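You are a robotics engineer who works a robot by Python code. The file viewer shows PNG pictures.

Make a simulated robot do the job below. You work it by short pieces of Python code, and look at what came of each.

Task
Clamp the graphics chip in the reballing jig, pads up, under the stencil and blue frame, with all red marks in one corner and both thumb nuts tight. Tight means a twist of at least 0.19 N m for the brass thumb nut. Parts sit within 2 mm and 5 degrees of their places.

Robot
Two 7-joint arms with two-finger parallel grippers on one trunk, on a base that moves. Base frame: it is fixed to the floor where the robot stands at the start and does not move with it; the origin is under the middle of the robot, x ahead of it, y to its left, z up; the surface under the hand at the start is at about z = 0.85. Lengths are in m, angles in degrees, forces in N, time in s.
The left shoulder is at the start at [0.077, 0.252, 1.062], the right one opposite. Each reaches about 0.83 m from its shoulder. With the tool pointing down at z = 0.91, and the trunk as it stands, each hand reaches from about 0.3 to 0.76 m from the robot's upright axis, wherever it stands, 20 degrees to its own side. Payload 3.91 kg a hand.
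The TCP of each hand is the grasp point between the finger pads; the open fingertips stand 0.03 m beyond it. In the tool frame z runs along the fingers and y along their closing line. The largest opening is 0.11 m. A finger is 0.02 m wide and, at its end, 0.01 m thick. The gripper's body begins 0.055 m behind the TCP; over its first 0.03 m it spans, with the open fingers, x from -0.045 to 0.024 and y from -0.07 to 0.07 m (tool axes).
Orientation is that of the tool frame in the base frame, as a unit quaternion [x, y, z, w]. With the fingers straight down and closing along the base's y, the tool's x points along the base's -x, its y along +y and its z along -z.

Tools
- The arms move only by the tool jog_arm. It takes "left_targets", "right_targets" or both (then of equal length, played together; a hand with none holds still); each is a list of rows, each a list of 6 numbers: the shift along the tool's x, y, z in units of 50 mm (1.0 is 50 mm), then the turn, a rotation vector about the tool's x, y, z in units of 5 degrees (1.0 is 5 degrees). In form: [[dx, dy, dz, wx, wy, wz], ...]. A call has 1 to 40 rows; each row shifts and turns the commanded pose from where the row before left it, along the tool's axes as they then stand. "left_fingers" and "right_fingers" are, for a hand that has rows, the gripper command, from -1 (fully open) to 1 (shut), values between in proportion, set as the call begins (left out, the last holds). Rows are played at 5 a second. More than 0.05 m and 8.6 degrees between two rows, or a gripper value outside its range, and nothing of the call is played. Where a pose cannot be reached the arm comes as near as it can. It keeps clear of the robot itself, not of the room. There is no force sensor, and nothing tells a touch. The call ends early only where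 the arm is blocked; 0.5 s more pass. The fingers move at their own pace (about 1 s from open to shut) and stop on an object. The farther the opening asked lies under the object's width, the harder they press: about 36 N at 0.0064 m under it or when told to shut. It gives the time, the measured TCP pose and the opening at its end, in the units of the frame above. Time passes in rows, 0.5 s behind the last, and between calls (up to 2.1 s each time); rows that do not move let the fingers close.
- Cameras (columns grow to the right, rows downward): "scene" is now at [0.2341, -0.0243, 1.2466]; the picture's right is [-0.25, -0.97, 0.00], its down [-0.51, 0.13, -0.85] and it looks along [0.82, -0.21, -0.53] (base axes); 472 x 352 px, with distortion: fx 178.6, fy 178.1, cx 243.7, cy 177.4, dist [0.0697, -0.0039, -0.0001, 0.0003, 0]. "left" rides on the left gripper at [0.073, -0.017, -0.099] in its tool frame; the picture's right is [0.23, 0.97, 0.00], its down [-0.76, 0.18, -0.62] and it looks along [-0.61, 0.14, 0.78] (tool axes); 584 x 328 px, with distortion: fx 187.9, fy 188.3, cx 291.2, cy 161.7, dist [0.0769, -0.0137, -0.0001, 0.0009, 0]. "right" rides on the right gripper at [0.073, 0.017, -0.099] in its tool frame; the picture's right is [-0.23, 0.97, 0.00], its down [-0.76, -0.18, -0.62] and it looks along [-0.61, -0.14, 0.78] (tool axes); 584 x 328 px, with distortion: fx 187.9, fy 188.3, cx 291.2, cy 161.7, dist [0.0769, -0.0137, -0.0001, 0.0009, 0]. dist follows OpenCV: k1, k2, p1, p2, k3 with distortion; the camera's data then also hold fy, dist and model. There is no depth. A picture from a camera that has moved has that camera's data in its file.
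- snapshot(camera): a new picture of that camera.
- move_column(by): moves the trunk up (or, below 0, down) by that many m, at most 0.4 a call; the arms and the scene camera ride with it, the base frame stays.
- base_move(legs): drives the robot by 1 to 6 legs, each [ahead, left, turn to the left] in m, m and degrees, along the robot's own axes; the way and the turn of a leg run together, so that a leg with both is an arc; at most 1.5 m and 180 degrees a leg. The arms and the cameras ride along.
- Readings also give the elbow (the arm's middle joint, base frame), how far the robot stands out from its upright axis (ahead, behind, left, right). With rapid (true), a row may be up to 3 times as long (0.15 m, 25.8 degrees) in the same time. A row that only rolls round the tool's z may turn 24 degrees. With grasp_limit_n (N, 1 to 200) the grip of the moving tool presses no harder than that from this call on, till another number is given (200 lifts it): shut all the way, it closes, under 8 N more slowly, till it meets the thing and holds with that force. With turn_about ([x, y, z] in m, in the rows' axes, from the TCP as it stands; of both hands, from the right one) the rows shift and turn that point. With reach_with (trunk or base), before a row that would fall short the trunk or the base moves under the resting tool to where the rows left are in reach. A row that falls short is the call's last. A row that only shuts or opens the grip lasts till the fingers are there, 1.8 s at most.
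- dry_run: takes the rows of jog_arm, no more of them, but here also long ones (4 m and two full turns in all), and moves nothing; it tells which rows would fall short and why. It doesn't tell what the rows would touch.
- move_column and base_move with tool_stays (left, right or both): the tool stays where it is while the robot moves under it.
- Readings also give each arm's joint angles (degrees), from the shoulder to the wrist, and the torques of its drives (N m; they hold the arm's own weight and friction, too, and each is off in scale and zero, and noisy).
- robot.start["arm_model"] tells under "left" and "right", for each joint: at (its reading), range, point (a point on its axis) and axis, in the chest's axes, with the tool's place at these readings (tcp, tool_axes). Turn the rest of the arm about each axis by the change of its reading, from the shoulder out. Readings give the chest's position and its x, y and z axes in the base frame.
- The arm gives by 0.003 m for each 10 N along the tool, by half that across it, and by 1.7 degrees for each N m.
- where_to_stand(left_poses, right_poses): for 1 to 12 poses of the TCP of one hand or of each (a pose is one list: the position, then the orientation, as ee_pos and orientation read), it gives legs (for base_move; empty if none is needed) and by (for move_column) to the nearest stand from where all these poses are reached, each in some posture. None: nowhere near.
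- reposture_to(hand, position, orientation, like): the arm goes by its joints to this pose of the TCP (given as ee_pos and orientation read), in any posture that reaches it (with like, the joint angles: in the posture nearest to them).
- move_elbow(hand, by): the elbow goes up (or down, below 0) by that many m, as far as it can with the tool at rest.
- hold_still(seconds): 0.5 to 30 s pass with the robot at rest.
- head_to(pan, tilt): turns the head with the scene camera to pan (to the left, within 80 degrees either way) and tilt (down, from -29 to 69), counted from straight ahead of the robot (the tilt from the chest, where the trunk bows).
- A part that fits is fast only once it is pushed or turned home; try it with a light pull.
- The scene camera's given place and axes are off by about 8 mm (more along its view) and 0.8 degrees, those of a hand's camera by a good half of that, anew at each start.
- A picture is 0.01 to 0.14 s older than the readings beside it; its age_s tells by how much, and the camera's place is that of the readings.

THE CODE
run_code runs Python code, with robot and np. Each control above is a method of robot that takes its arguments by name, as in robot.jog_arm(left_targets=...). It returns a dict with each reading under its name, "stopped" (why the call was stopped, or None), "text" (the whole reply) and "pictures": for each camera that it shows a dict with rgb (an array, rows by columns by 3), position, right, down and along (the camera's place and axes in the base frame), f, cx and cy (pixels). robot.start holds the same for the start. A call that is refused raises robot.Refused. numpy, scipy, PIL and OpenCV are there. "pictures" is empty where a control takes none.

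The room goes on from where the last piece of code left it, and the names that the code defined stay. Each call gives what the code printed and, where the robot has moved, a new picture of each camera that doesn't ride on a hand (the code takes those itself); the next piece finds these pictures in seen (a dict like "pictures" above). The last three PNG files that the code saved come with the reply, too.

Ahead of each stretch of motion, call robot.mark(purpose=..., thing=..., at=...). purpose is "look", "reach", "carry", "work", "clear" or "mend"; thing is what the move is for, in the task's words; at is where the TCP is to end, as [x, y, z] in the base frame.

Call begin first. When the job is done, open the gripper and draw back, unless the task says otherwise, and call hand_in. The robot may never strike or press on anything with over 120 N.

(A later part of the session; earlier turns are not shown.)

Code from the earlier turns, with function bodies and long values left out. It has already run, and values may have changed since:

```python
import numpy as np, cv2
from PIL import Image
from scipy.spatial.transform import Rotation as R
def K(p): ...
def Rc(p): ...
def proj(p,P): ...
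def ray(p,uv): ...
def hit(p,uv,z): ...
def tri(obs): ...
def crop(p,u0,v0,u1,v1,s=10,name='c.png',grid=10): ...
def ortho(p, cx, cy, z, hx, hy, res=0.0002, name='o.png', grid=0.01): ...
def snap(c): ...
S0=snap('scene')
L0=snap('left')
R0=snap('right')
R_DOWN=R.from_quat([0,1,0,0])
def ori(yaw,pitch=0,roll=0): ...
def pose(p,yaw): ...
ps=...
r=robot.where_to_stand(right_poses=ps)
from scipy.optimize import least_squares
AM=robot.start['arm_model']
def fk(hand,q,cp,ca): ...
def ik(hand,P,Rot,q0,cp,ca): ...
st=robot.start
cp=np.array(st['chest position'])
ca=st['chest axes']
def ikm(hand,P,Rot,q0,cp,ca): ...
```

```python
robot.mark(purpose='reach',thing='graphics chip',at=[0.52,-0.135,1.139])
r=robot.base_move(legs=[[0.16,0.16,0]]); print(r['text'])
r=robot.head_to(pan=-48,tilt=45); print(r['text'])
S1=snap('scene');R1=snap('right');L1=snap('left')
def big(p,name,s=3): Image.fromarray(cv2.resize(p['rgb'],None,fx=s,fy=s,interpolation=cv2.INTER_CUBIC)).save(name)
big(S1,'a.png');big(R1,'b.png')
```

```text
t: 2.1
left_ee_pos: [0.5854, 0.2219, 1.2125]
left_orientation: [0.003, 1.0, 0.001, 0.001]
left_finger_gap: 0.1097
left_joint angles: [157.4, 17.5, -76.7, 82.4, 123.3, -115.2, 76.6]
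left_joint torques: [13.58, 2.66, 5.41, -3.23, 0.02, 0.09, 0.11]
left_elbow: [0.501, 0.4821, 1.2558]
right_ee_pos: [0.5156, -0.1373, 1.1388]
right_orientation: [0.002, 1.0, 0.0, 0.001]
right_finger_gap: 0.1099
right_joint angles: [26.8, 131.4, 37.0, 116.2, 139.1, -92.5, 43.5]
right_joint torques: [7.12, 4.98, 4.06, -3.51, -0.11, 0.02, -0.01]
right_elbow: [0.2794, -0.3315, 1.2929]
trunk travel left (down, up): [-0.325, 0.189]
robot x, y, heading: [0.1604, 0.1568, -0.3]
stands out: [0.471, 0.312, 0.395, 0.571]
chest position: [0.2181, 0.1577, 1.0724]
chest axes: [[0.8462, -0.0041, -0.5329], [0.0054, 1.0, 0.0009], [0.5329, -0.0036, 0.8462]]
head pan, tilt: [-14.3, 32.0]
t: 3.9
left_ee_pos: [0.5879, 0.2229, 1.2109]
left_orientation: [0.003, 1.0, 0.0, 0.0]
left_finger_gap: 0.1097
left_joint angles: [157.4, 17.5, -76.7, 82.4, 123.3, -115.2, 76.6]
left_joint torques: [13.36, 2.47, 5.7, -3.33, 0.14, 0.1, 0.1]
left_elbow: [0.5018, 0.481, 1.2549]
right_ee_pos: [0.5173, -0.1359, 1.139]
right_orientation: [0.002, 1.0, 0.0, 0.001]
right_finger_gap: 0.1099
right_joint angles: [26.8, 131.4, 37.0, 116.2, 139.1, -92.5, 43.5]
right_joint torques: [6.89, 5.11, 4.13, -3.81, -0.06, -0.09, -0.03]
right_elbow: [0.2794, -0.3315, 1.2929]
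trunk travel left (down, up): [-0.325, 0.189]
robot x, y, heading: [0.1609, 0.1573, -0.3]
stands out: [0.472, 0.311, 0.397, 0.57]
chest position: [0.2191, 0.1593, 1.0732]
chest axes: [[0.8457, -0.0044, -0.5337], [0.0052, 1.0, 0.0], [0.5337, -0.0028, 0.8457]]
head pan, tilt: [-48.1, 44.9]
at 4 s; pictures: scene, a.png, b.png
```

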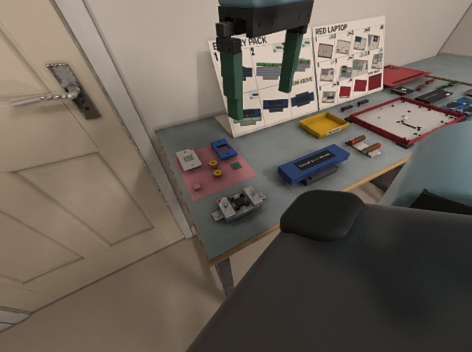

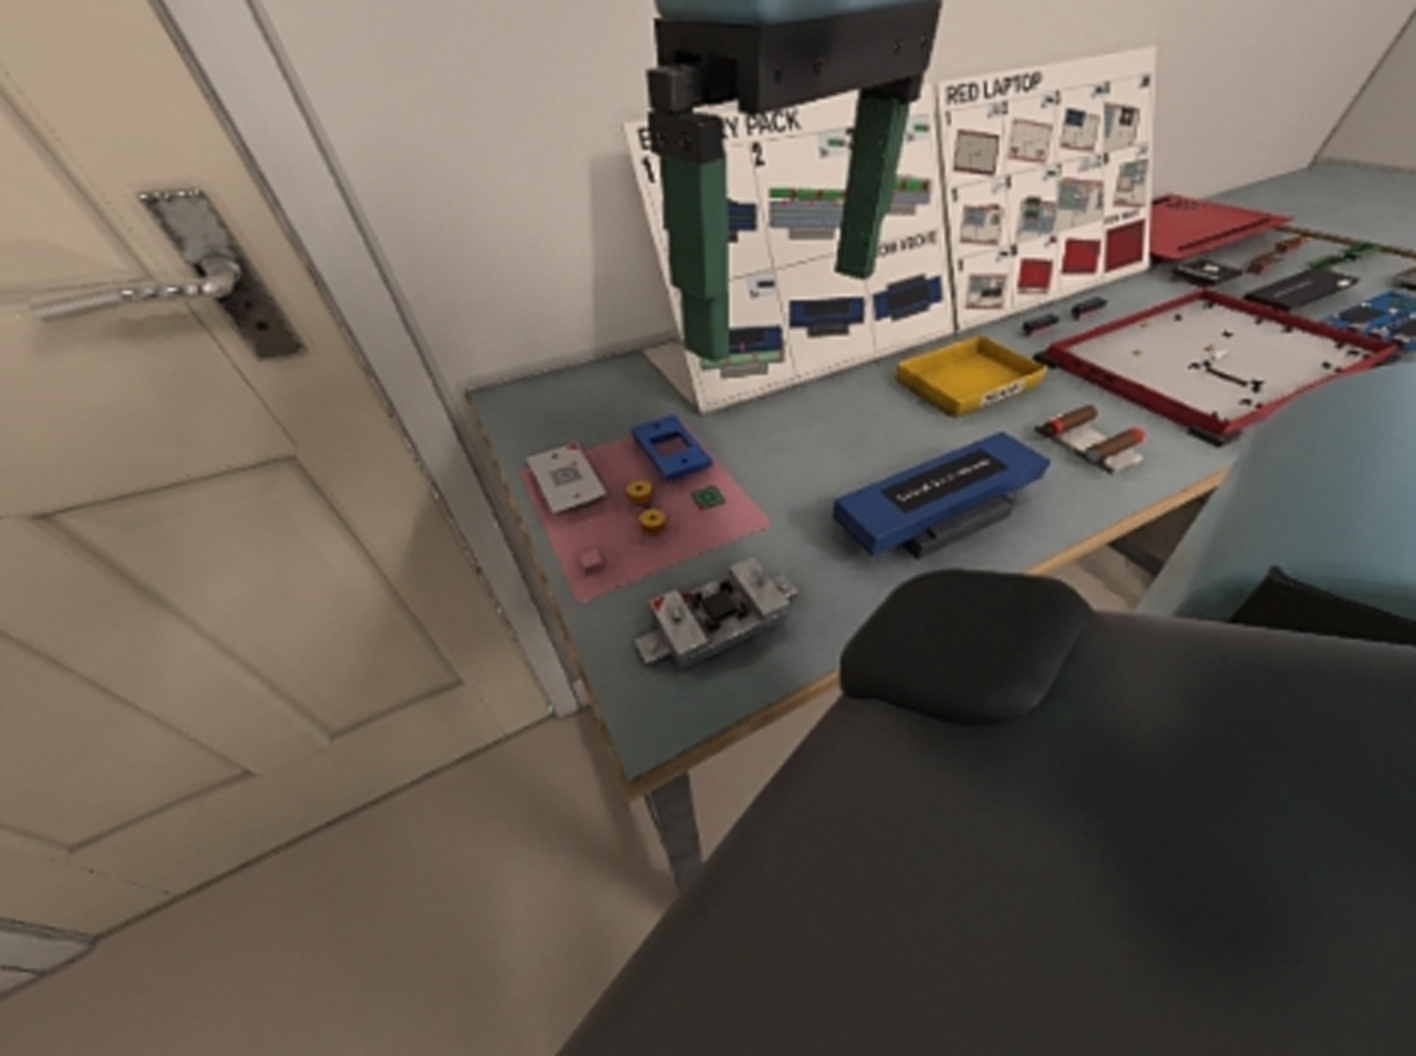

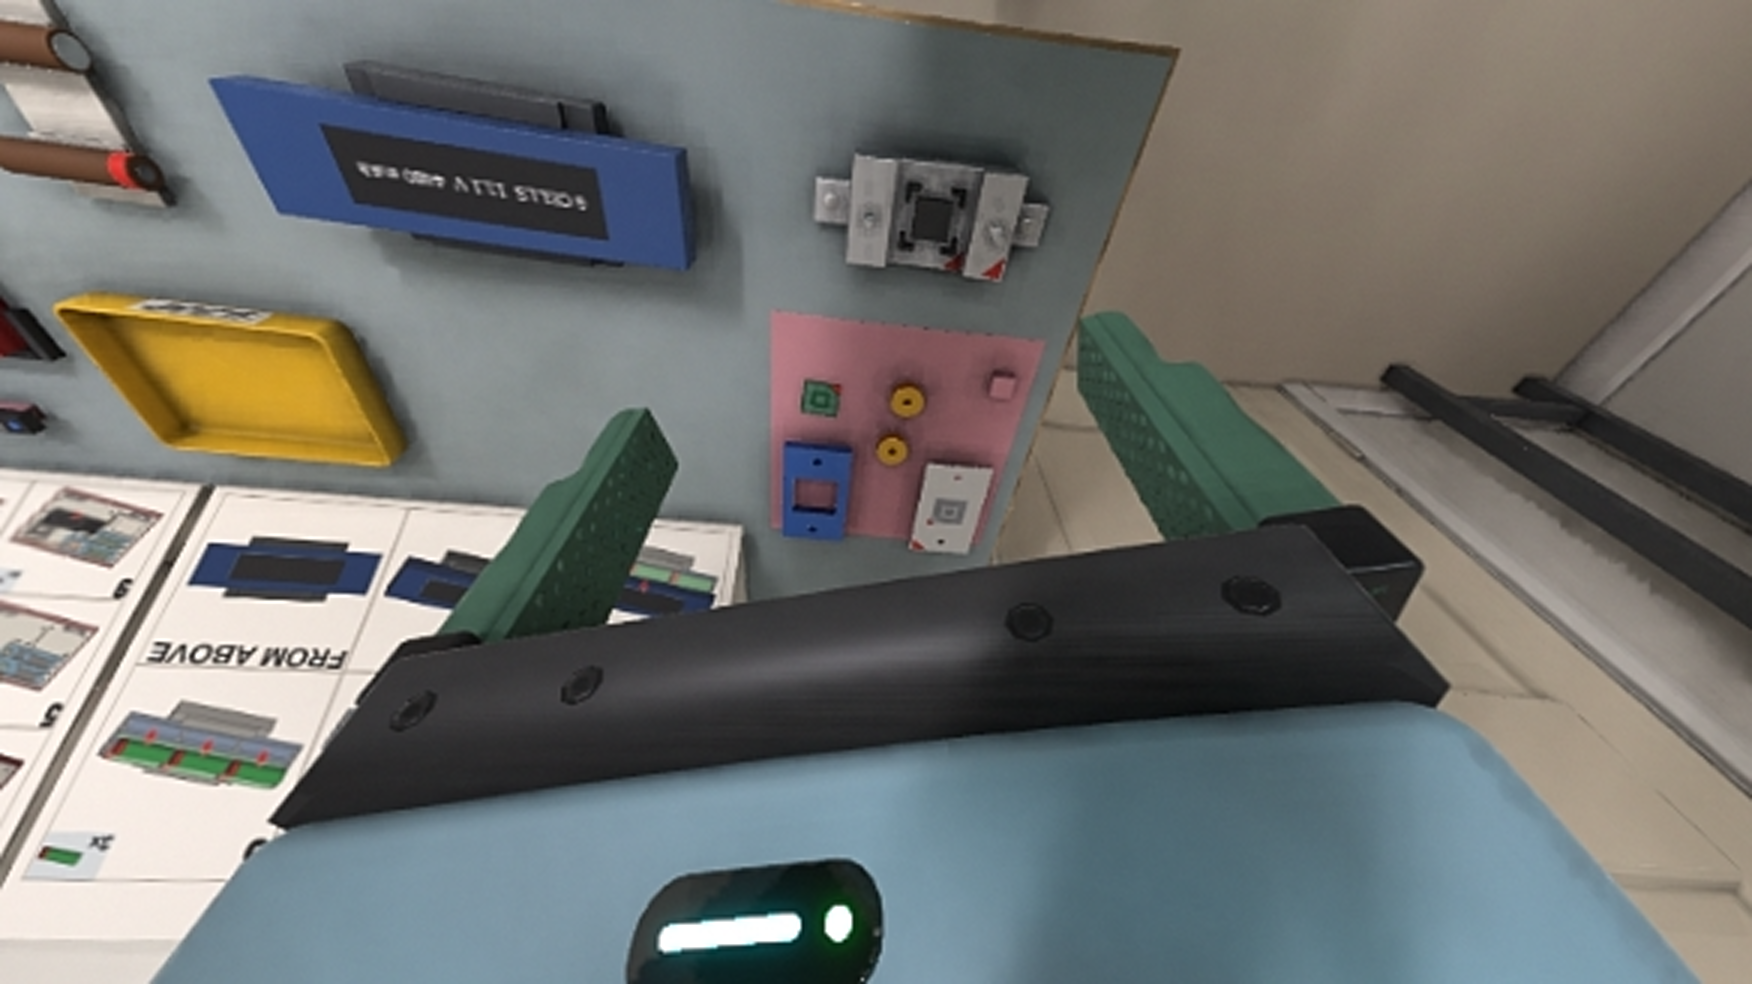

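```python
def snapn(c,n=6):
    ps_=[snap(c) for _ in range(n)]
    p=dict(ps_[-1]); p['rgb']=np.mean([q['rgb'].astype(float) for q in ps_],0).round().astype(np.uint8)
    p['sd']=np.std([q['rgb'].astype(float) for q in ps_],0).mean()
    return p
R1=snapn('right');S1=snapn('scene');print(R1['sd'],S1['sd'])
crop(R1,265,42,355,100,14,'a.png');crop(R1,250,100,355,190,11,'b.png');crop(S1,168,132,272,230,11,'c.png');
```

```text
3.380998513991002 0.66358117106149
at 4 s; pictures: a.png, b.png, c.png
```

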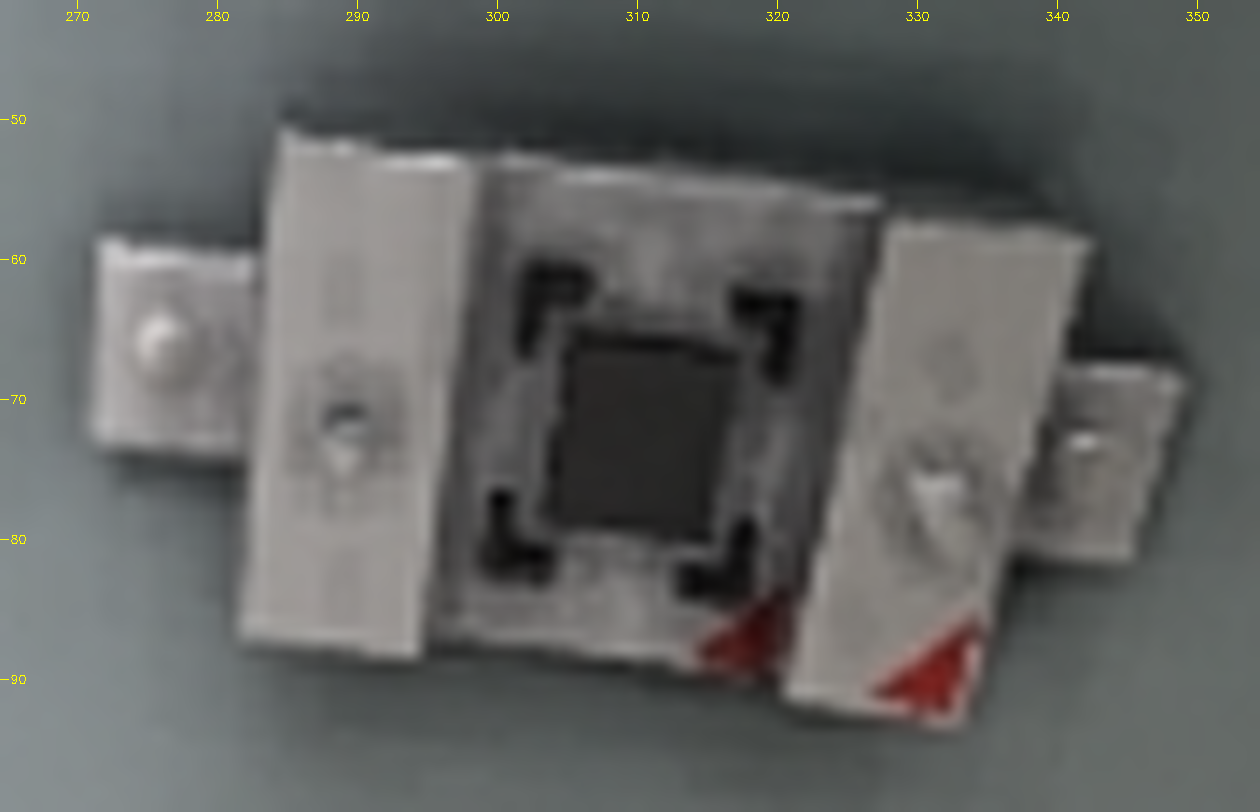

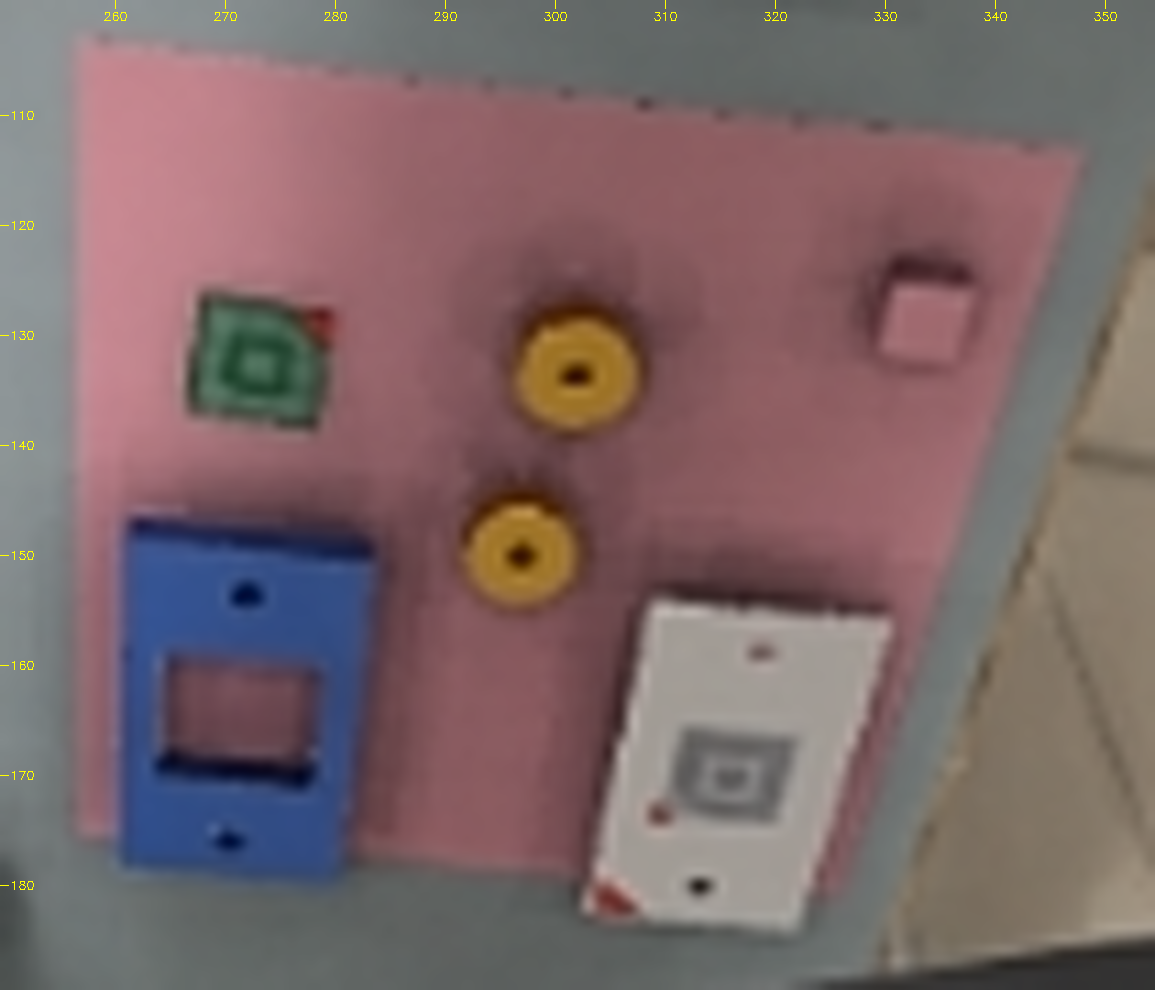

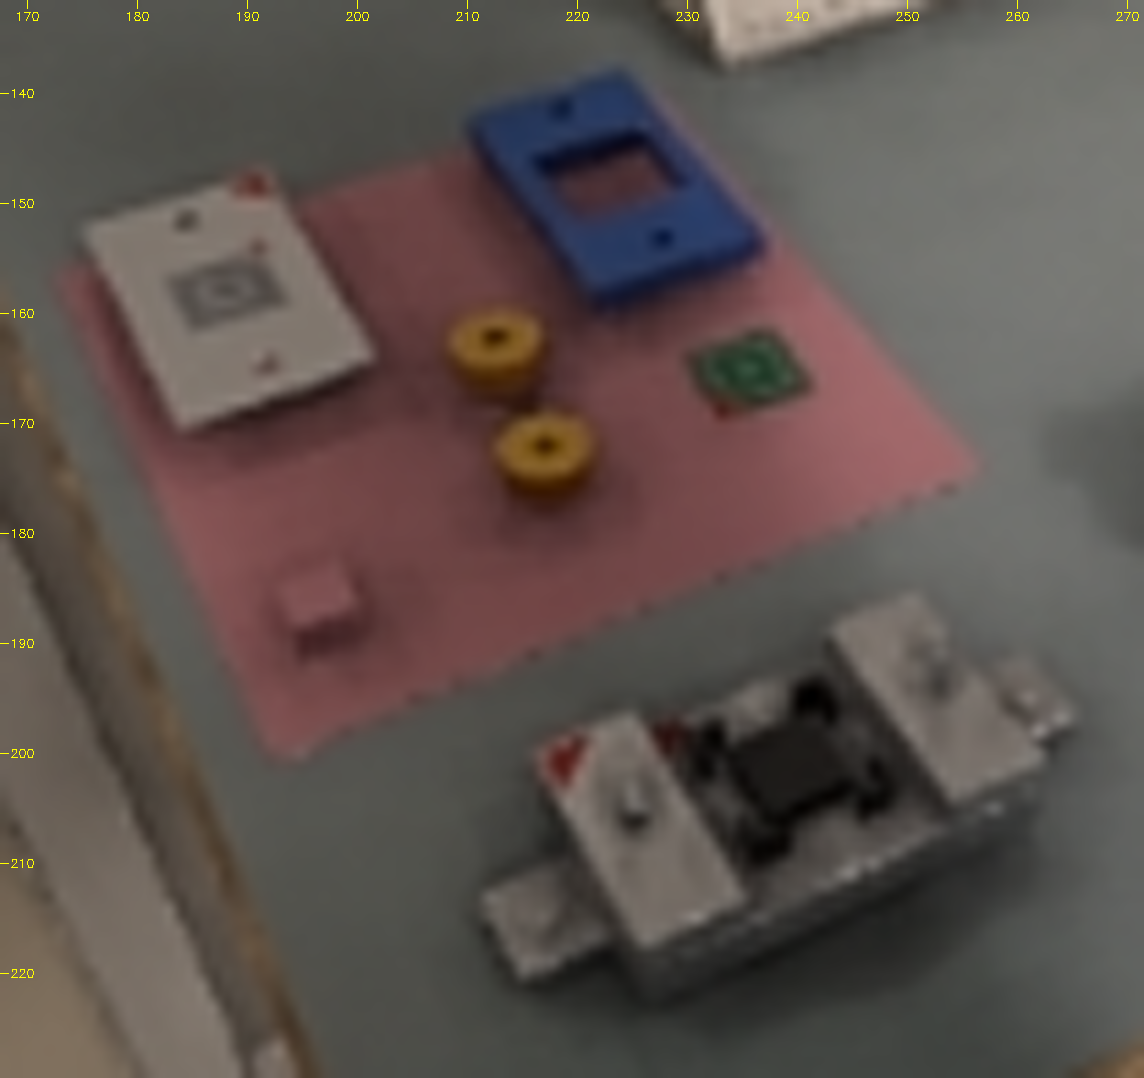

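```python
from scipy.spatial.transform import Slerp
ST={'r':r}
CMD={'p':np.array(r['right_ee_pos']),'R':R.from_quat(r['right_orientation'])}
def yaw_of(Ro):
    x=Ro.apply([-1,0,0]); return np.degrees(np.arctan2(x[1],x[0]))
def show(r):
    Ro=R.from_quat(r['right_orientation']); z=Ro.apply([0,0,1])
    print('t',r['t'],'stop',r['stopped'],'pos',r['right_ee_pos'],'yaw %.2f'%yaw_of(Ro),'tilt',np.round(np.degrees(z[:2]),2),'gap',r['right_finger_gap'],'| meas-cmd mm',np.round((np.array(r['right_ee_pos'])-CMD['p'])*1000,1),'deg',np.round(np.degrees((Ro*CMD['R'].inv()).as_rotvec()),2))
    print('   q',r['right_joint angles'],'tau',r['right_joint torques'],'chest',r['chest position'])
def rows_from(poses):
    p,Ro=CMD['p'],CMD['R'];rows=[]
    for P,Q in poses:
        rows.append(list(Ro.inv().apply(P-p)/0.05)+list(np.degrees((Ro.inv()*Q).as_rotvec())/5)); p,Ro=P,Q
    return [[float(x) for x in w] for w in rows]
def plan(wps,v=0.03,w=7.5,blend=0.25,nmin=2):
    # wps: list of (pos, Rotation); smooth path, eased at both ends, corners rounded
    P=[CMD['p']]+[np.array(a,float) for a,_ in wps]; Q=[CMD['R']]+[b for _,b in wps]
    L=np.array([max(np.linalg.norm(P[i+1]-P[i])/v,np.degrees((Q[i].inv()*Q[i+1]).magnitude())/w,1e-3) for i in range(len(wps))])
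    s=np.r_[0,np.cumsum(L)]; T=s[-1]
    n=max(nmin,int(np.ceil(T))+2)
    sp=np.ones(n); 
    if n>=5: sp[0]=sp[-1]=0.3; sp[1]=sp[-2]=0.7
    elif n>=3: sp[0]=sp[-1]=0.5
    u=np.cumsum(sp)/sp.sum()*T; u[-1]=T
    sl=Slerp(s,R.concatenate(Q)); P=np.array(P)
    f=lambda t:np.array([np.interp(t,s,P[:,k]) for k in range(3)])
    out=[]
    for t in u:
        h=min(blend*2,t,T-t)
        out.append((np.mean([f(t+d) for d in np.linspace(-h,h,5)],0),sl(min(t,T))))
    return out
def play(poses,fingers=None,**kw):
    rows=rows_from(poses)
    if fingers is not None: kw['right_fingers']=float(fingers)
    r=robot.jog_arm(right_targets=rows,**kw)
    CMD['p'],CMD['R']=poses[-1]; ST['r']=r; show(r)
    if r['stopped'] or 'short' in r['text']: print(r['text'])
    return r
def go(wps,fingers=None,v=0.03,w=7.5,nmin=2,**kw): return play(plan(wps,v,w,nmin=nmin),fingers,**kw)
def dry(wps,v=0.03,w=7.5): print(robot.dry_run(right_targets=rows_from(plan(wps,v,w)))['text'])
def gapcmd(g): return 1-2*g/0.11
V={}
def grab(name,c='right',n=6):
    p=snapn(c,n); r=ST['r']
    p['tcp']=np.array(r['right_ee_pos']);p['Rt']=R.from_quat(r['right_orientation']);p['gap']=r['right_finger_gap'];p['cam']=c
    V[name]=p; return p
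grab('R1');grab('S1','scene')
dry([([0.545,-0.135,0.98],ori(0)),([0.635,-0.215,0.95],ori(71))])
robot.mark(purpose='reach',thing='graphics chip',at=[0.545,-0.125,0.975])
r=go([([0.545,-0.125,0.975],ori(5))]);print(r['text'])
p=grab('R2');big(p,'a.png')
```

```text
every row is in reach
t 6.0 stop None pos [0.5446, -0.1236, 0.9739] yaw 4.81 tilt [-0.11 -0.12] gap 0.1099 | meas-cmd mm [-0.4  1.4 -1.1] deg [-0.12  0.11 -0.19]
   q [10.1, 130.6, 29.7, 129.8, 120.8, -68.3, 47.0] tau [8.72, 5.0, 4.75, -2.17, -0.2, 0.0, 0.0] chest [0.2192, 0.1593, 1.0732]
t: 6.0
left_ee_pos: [0.5879, 0.223, 1.2109]
left_orientation: [0.003, 1.0, 0.0, 0.0]
left_finger_gap: 0.1097
left_joint angles: [157.4, 17.5, -76.7, 82.4, 123.3, -115.2, 76.6]
left_joint torques: [13.2, 2.68, 5.7, -3.4, 0.14, 0.15, 0.11]
left_elbow: [0.5018, 0.481, 1.2549]
right_ee_pos: [0.5446, -0.1236, 0.9739]
right_orientation: [-0.042, 0.999, -0.001, -0.001]
right_finger_gap: 0.1099
right_joint angles: [10.1, 130.6, 29.7, 129.8, 120.8, -68.3, 47.0]
right_joint torques: [8.72, 5.0, 4.75, -2.17, -0.2, 0.0, 0.0]
right_elbow: [0.3407, -0.3371, 1.2613]
right joints allow a turn about the tool's z of: [130.0, -230.0]
trunk travel left (down, up): [-0.325, 0.189]
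robot x, y, heading: [0.1609, 0.1573, -0.3]
stands out: [0.472, 0.311, 0.397, 0.574]
chest position: [0.2192, 0.1593, 1.0732]
chest axes: [[0.8457, -0.0045, -0.5337], [0.0052, 1.0, 0.0], [0.5337, -0.0028, 0.8457]]
head pan, tilt: [-48.1, 44.9]
at 6 s; pictures: scene, a.png
```

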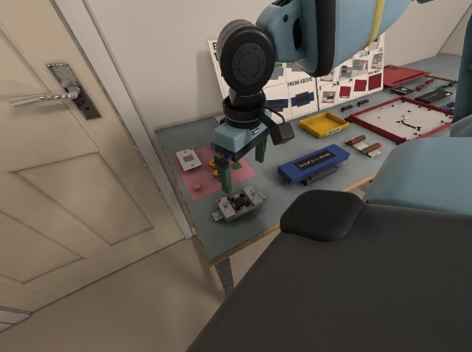

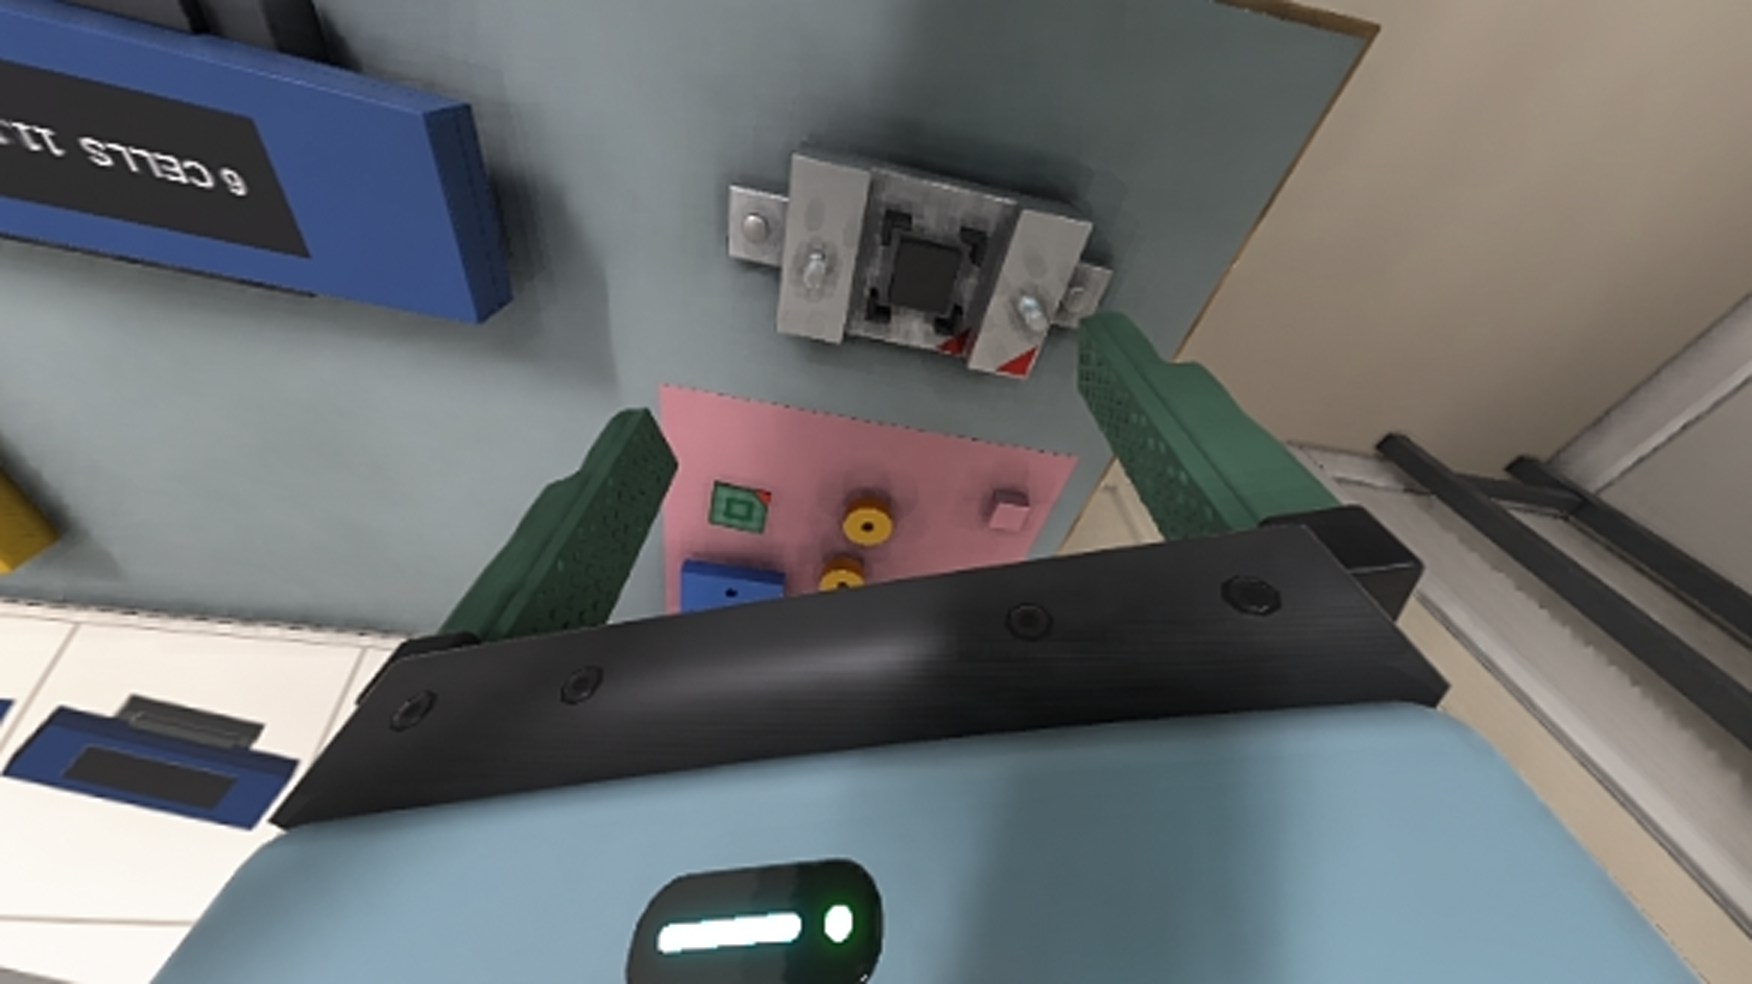

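```python
p=V['R2'];print(p['sd'])
crop(p,238,40,378,132,11,'a.png');crop(p,215,120,365,210,10,'b.png');
for k in ['R1','R2']:
    q=V[k]; print(k,q['Rt'].inv().apply(q['position']-q['tcp']),q['Rt'].inv().apply(Rc(q)))
```

```text
5.7797393819854115
R1 [ 0.07327847  0.01890664 -0.09894668] [[-2.29209088e-01  9.73324618e-01 -3.76909115e-05]
 [-7.62070189e-01 -1.79555660e-01 -6.22177830e-01]
 [-6.05610739e-01 -1.42575579e-01  7.82812211e-01]]
R2 [ 0.07264127  0.0167488  -0.09958119] [[-0.2281279   0.97368357 -0.00323915]
 [-0.75927753 -0.17996676 -0.62543915]
 [-0.6094756  -0.1402256   0.78030235]]
at 6 s; pictures: a.png, b.png
```

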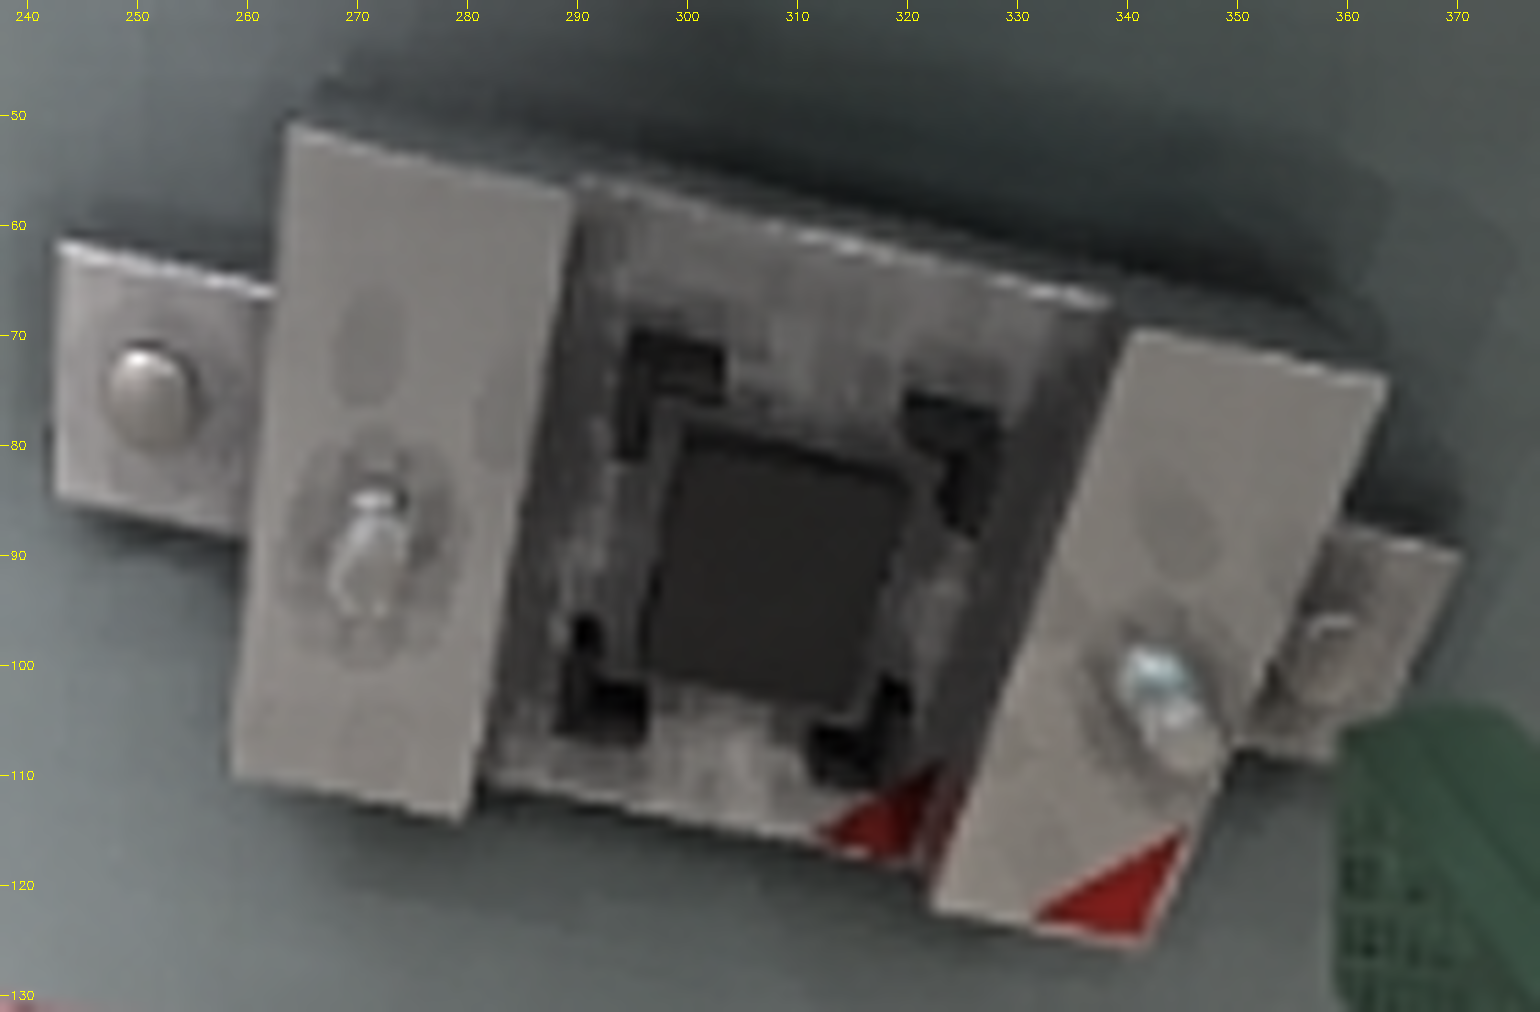

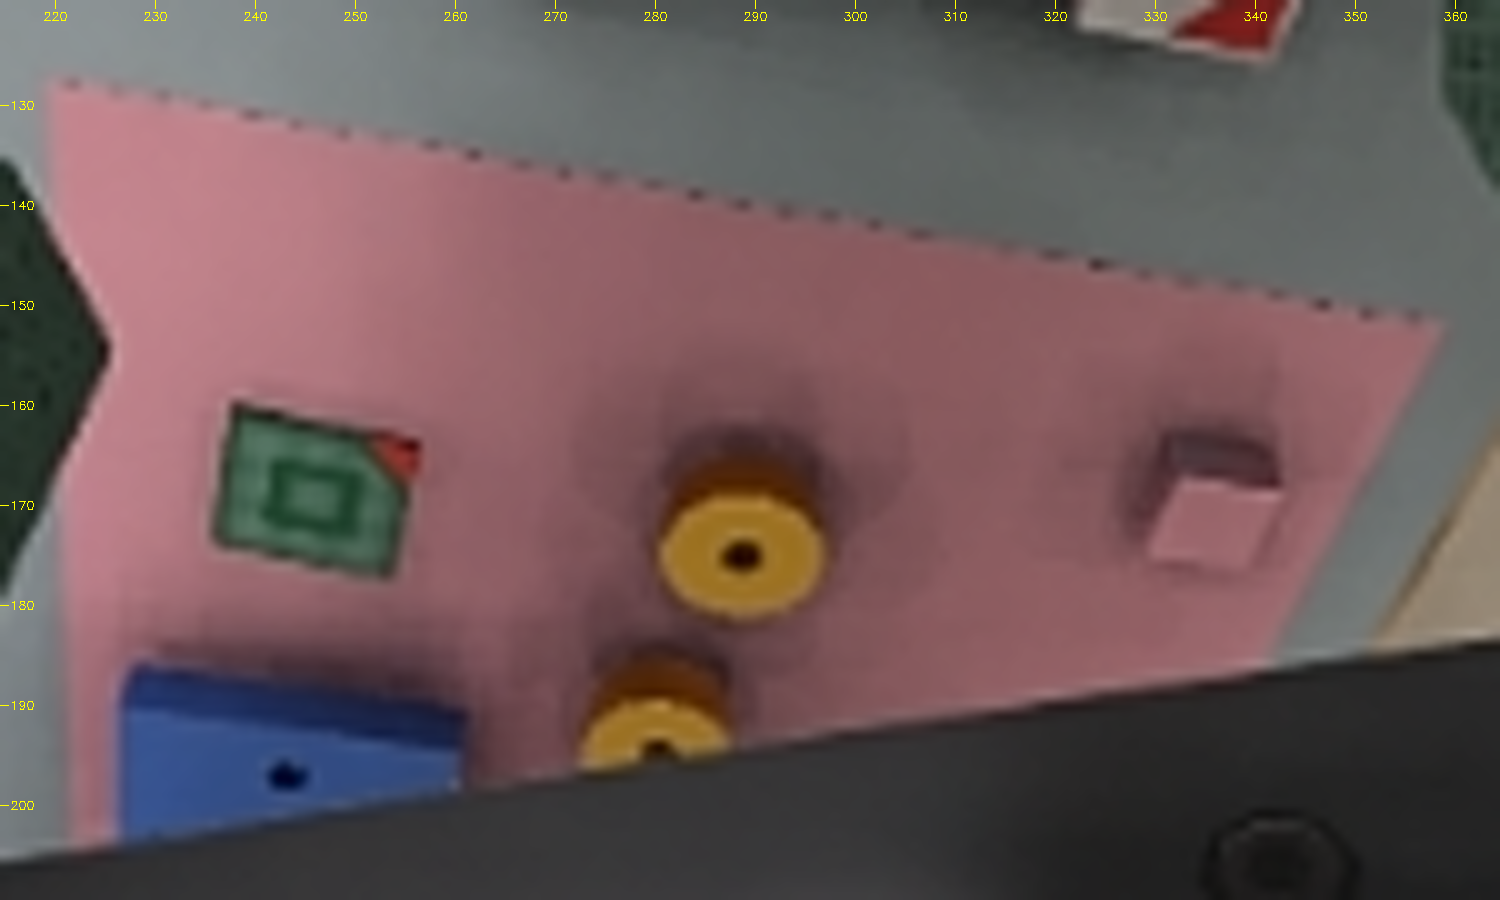

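```python
for i in range(3):
    r=robot.snapshot(camera='right'); p=r['pictures']['right']
    print([k for k in r.keys()] if i==0 else '', r.get('right_ee_pos'),r.get('right_orientation'),p['position'],p['along'],p['right'],p['rgb'].mean())
R2=V['R2']
print('chip',tri([(R0,(343.7,170.5)),(R1,(273.1,132.3)),(R2,(245.8,168.6))]))
print('nut1',tri([(R0,(370.8,172.7)),(R1,(301.9,133.5)),(R2,(288.7,175.0))]))
print('mat',tri([(R0,(336.3,149.5)),(R1,(256.6,102.7)),(R2,(219.2,127.3))]))
print('mat',tri([(R1,(348,113)),(R2,(359,151.7))]))
print('post corner',tri([(R1,(281.4,87.1)),(R2,(258.5,110.2))]))
print('post corner',tri([(R1,(342.4,58.3)),(R2,(363.8,74))]))
```

```text
['stopped', 'text', 'taken', 'pictures'] None None [ 0.471  -0.1128  1.0736] [ 0.6176 -0.0902 -0.7813] [1.456e-01 9.894e-01 9.000e-04] 99.03513232264172
 None None [ 0.471  -0.1128  1.0736] [ 0.6176 -0.0902 -0.7813] [1.456e-01 9.894e-01 9.000e-04] 100.58192553458069
 None None [ 0.471  -0.1128  1.0736] [ 0.6176 -0.0902 -0.7813] [1.456e-01 9.894e-01 9.000e-04] 97.47358245628689
chip (array([ 0.65397078, -0.21242524,  0.84461775]), [array([ 0.4, -0.2]), array([-0.5,  0.8]), array([ 0.2, -0.7])])
nut1 (array([ 0.66586017, -0.14525456,  0.85753686]), [array([ 0.5, -0.2]), array([-0.4,  0.8]), array([-0. , -0.8])])
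mat (array([ 0.57829152, -0.22599148,  0.84415098]), [array([ 0.5, -0.4]), array([-0.6,  1.1]), array([ 0.2, -0.9])])
mat (array([ 0.64205741, -0.03870563,  0.85176006]), [array([-0.4,  0.2]), array([ 0.6, -0.3])])
post corner (array([ 0.54653765, -0.15890003,  0.8847311 ]), [array([0.3, 0.2]), array([-0.5, -0.4])])
post corner (array([ 0.53227788, -0.04722458,  0.86657676]), [array([-0.3,  0.9]), array([ 0.8, -1.5])])
at 6 s; pictures: none, as the robot has not moved
```

```python
robot.mark(purpose='reach',thing='graphics chip',at=[0.648,-0.21,0.935])
r=go([([0.648,-0.21,0.935],ori(71))],fingers=gapcmd(0.046))
p=grab('R3');big(p,'a.png');q=grab('S3','scene');crop(q,168,100,300,230,8,'b.png')
print(p['Rt'].inv().apply(p['position']-p['tcp']),p['Rt'].inv().apply(Rc(p)))
```

```text
t 8.6 stop None pos [0.6469, -0.2114, 0.9367] yaw 70.78 tilt [-0.25 -0.04] gap 0.0457 | meas-cmd mm [-1.1 -1.4  1.7] deg [-0.04  0.25 -0.22]
   q [-8.5, 125.1, 35.6, 105.9, 113.0, -73.8, -36.5] tau [12.55, 5.5, 5.46, -1.38, -0.21, -0.02, 0.01] chest [0.2191, 0.1593, 1.0732]
[ 0.0714713   0.01737971 -0.09868206] [[-0.22593068  0.97416867 -0.00172907]
 [-0.76188219 -0.17788427 -0.62271086]
 [-0.60692809 -0.13935159  0.78238122]]
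at 9 s; pictures: scene, a.png, b.png
```

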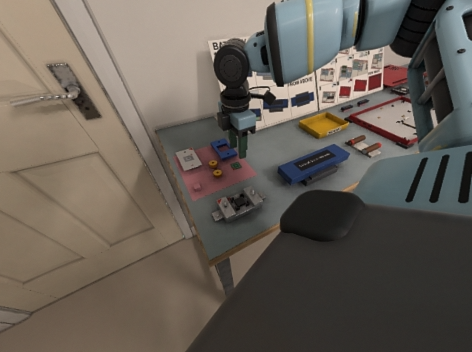

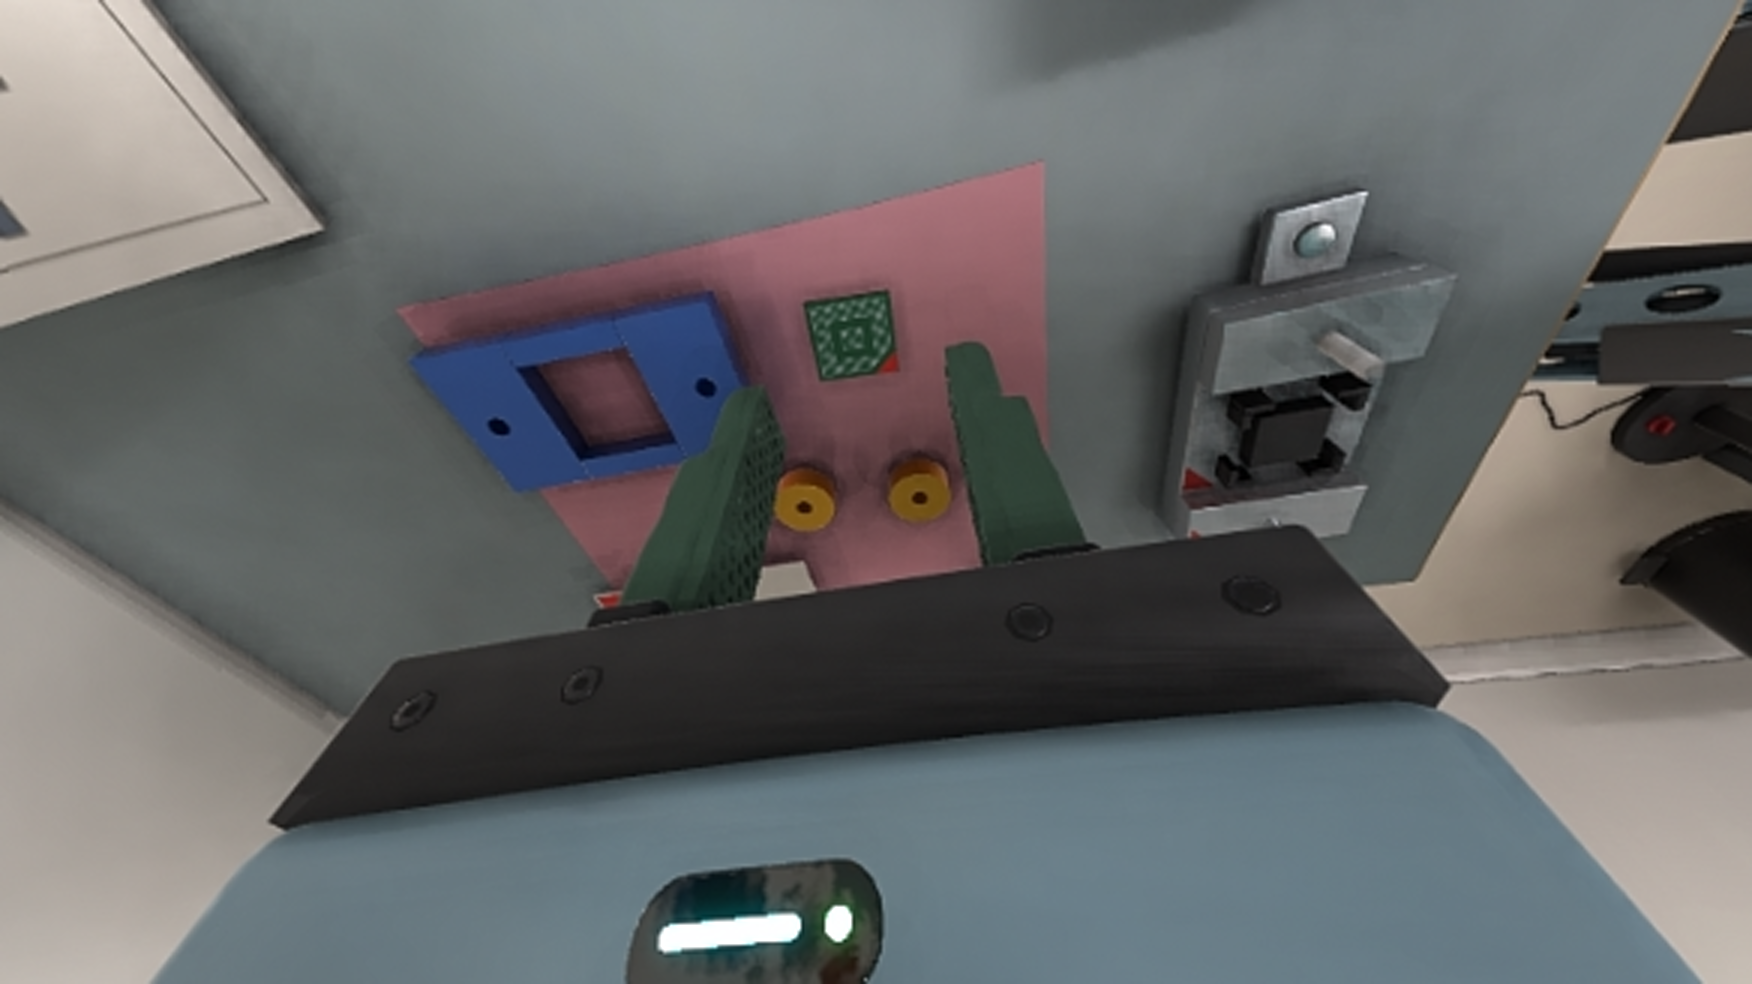

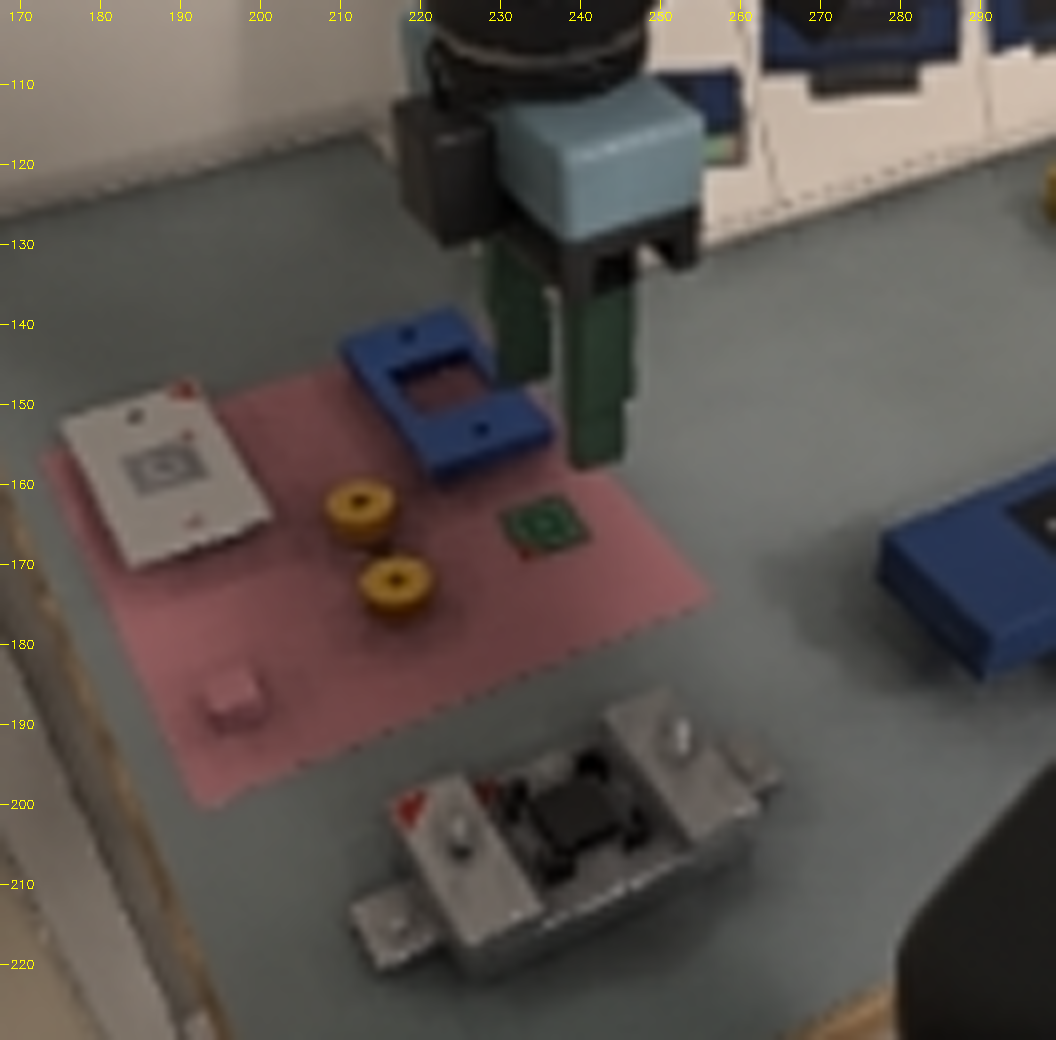

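```python
Mn=np.array([[-0.2283,0.9736,0],[-0.761,-0.1784,-0.6238],[-0.6073,-0.1425,0.7816]]); Mn=R.from_matrix(Mn.T)  # cam->tool
tn=np.array([0.073,0.017,-0.099])
def toolpose(p):
    Rt=R.from_matrix(Rc(p).T)*Mn.inv(); return p['position']-Rt.apply(tn),Rt
V['R0']=R0
for k in ['R0','R1','R2','R3']:
    t,Rt=toolpose(V[k]); print(k,np.round(t,4),round(yaw_of(Rt),2),np.round(np.degrees(Rt.apply([0,0,1])[:2]),2))
p=V['R3']
crop(p,235,85,345,185,12,'a.png');crop(p,380,55,495,190,9,'b.png');crop(p,125,90,255,170,11,'c.png');
```

```text
R0 [ 0.3585 -0.2924  1.1388] -0.08 [ 0.01 -0.04]
R1 [ 0.5168 -0.134   1.1388] -0.28 [0.   0.03]
R2 [ 0.5452 -0.1235  0.9746] 4.83 [0.04 0.05]
R3 [ 0.6467 -0.2097  0.9363] 70.92 [-0.38 -0.05]
at 9 s; pictures: a.png, b.png, c.png
```

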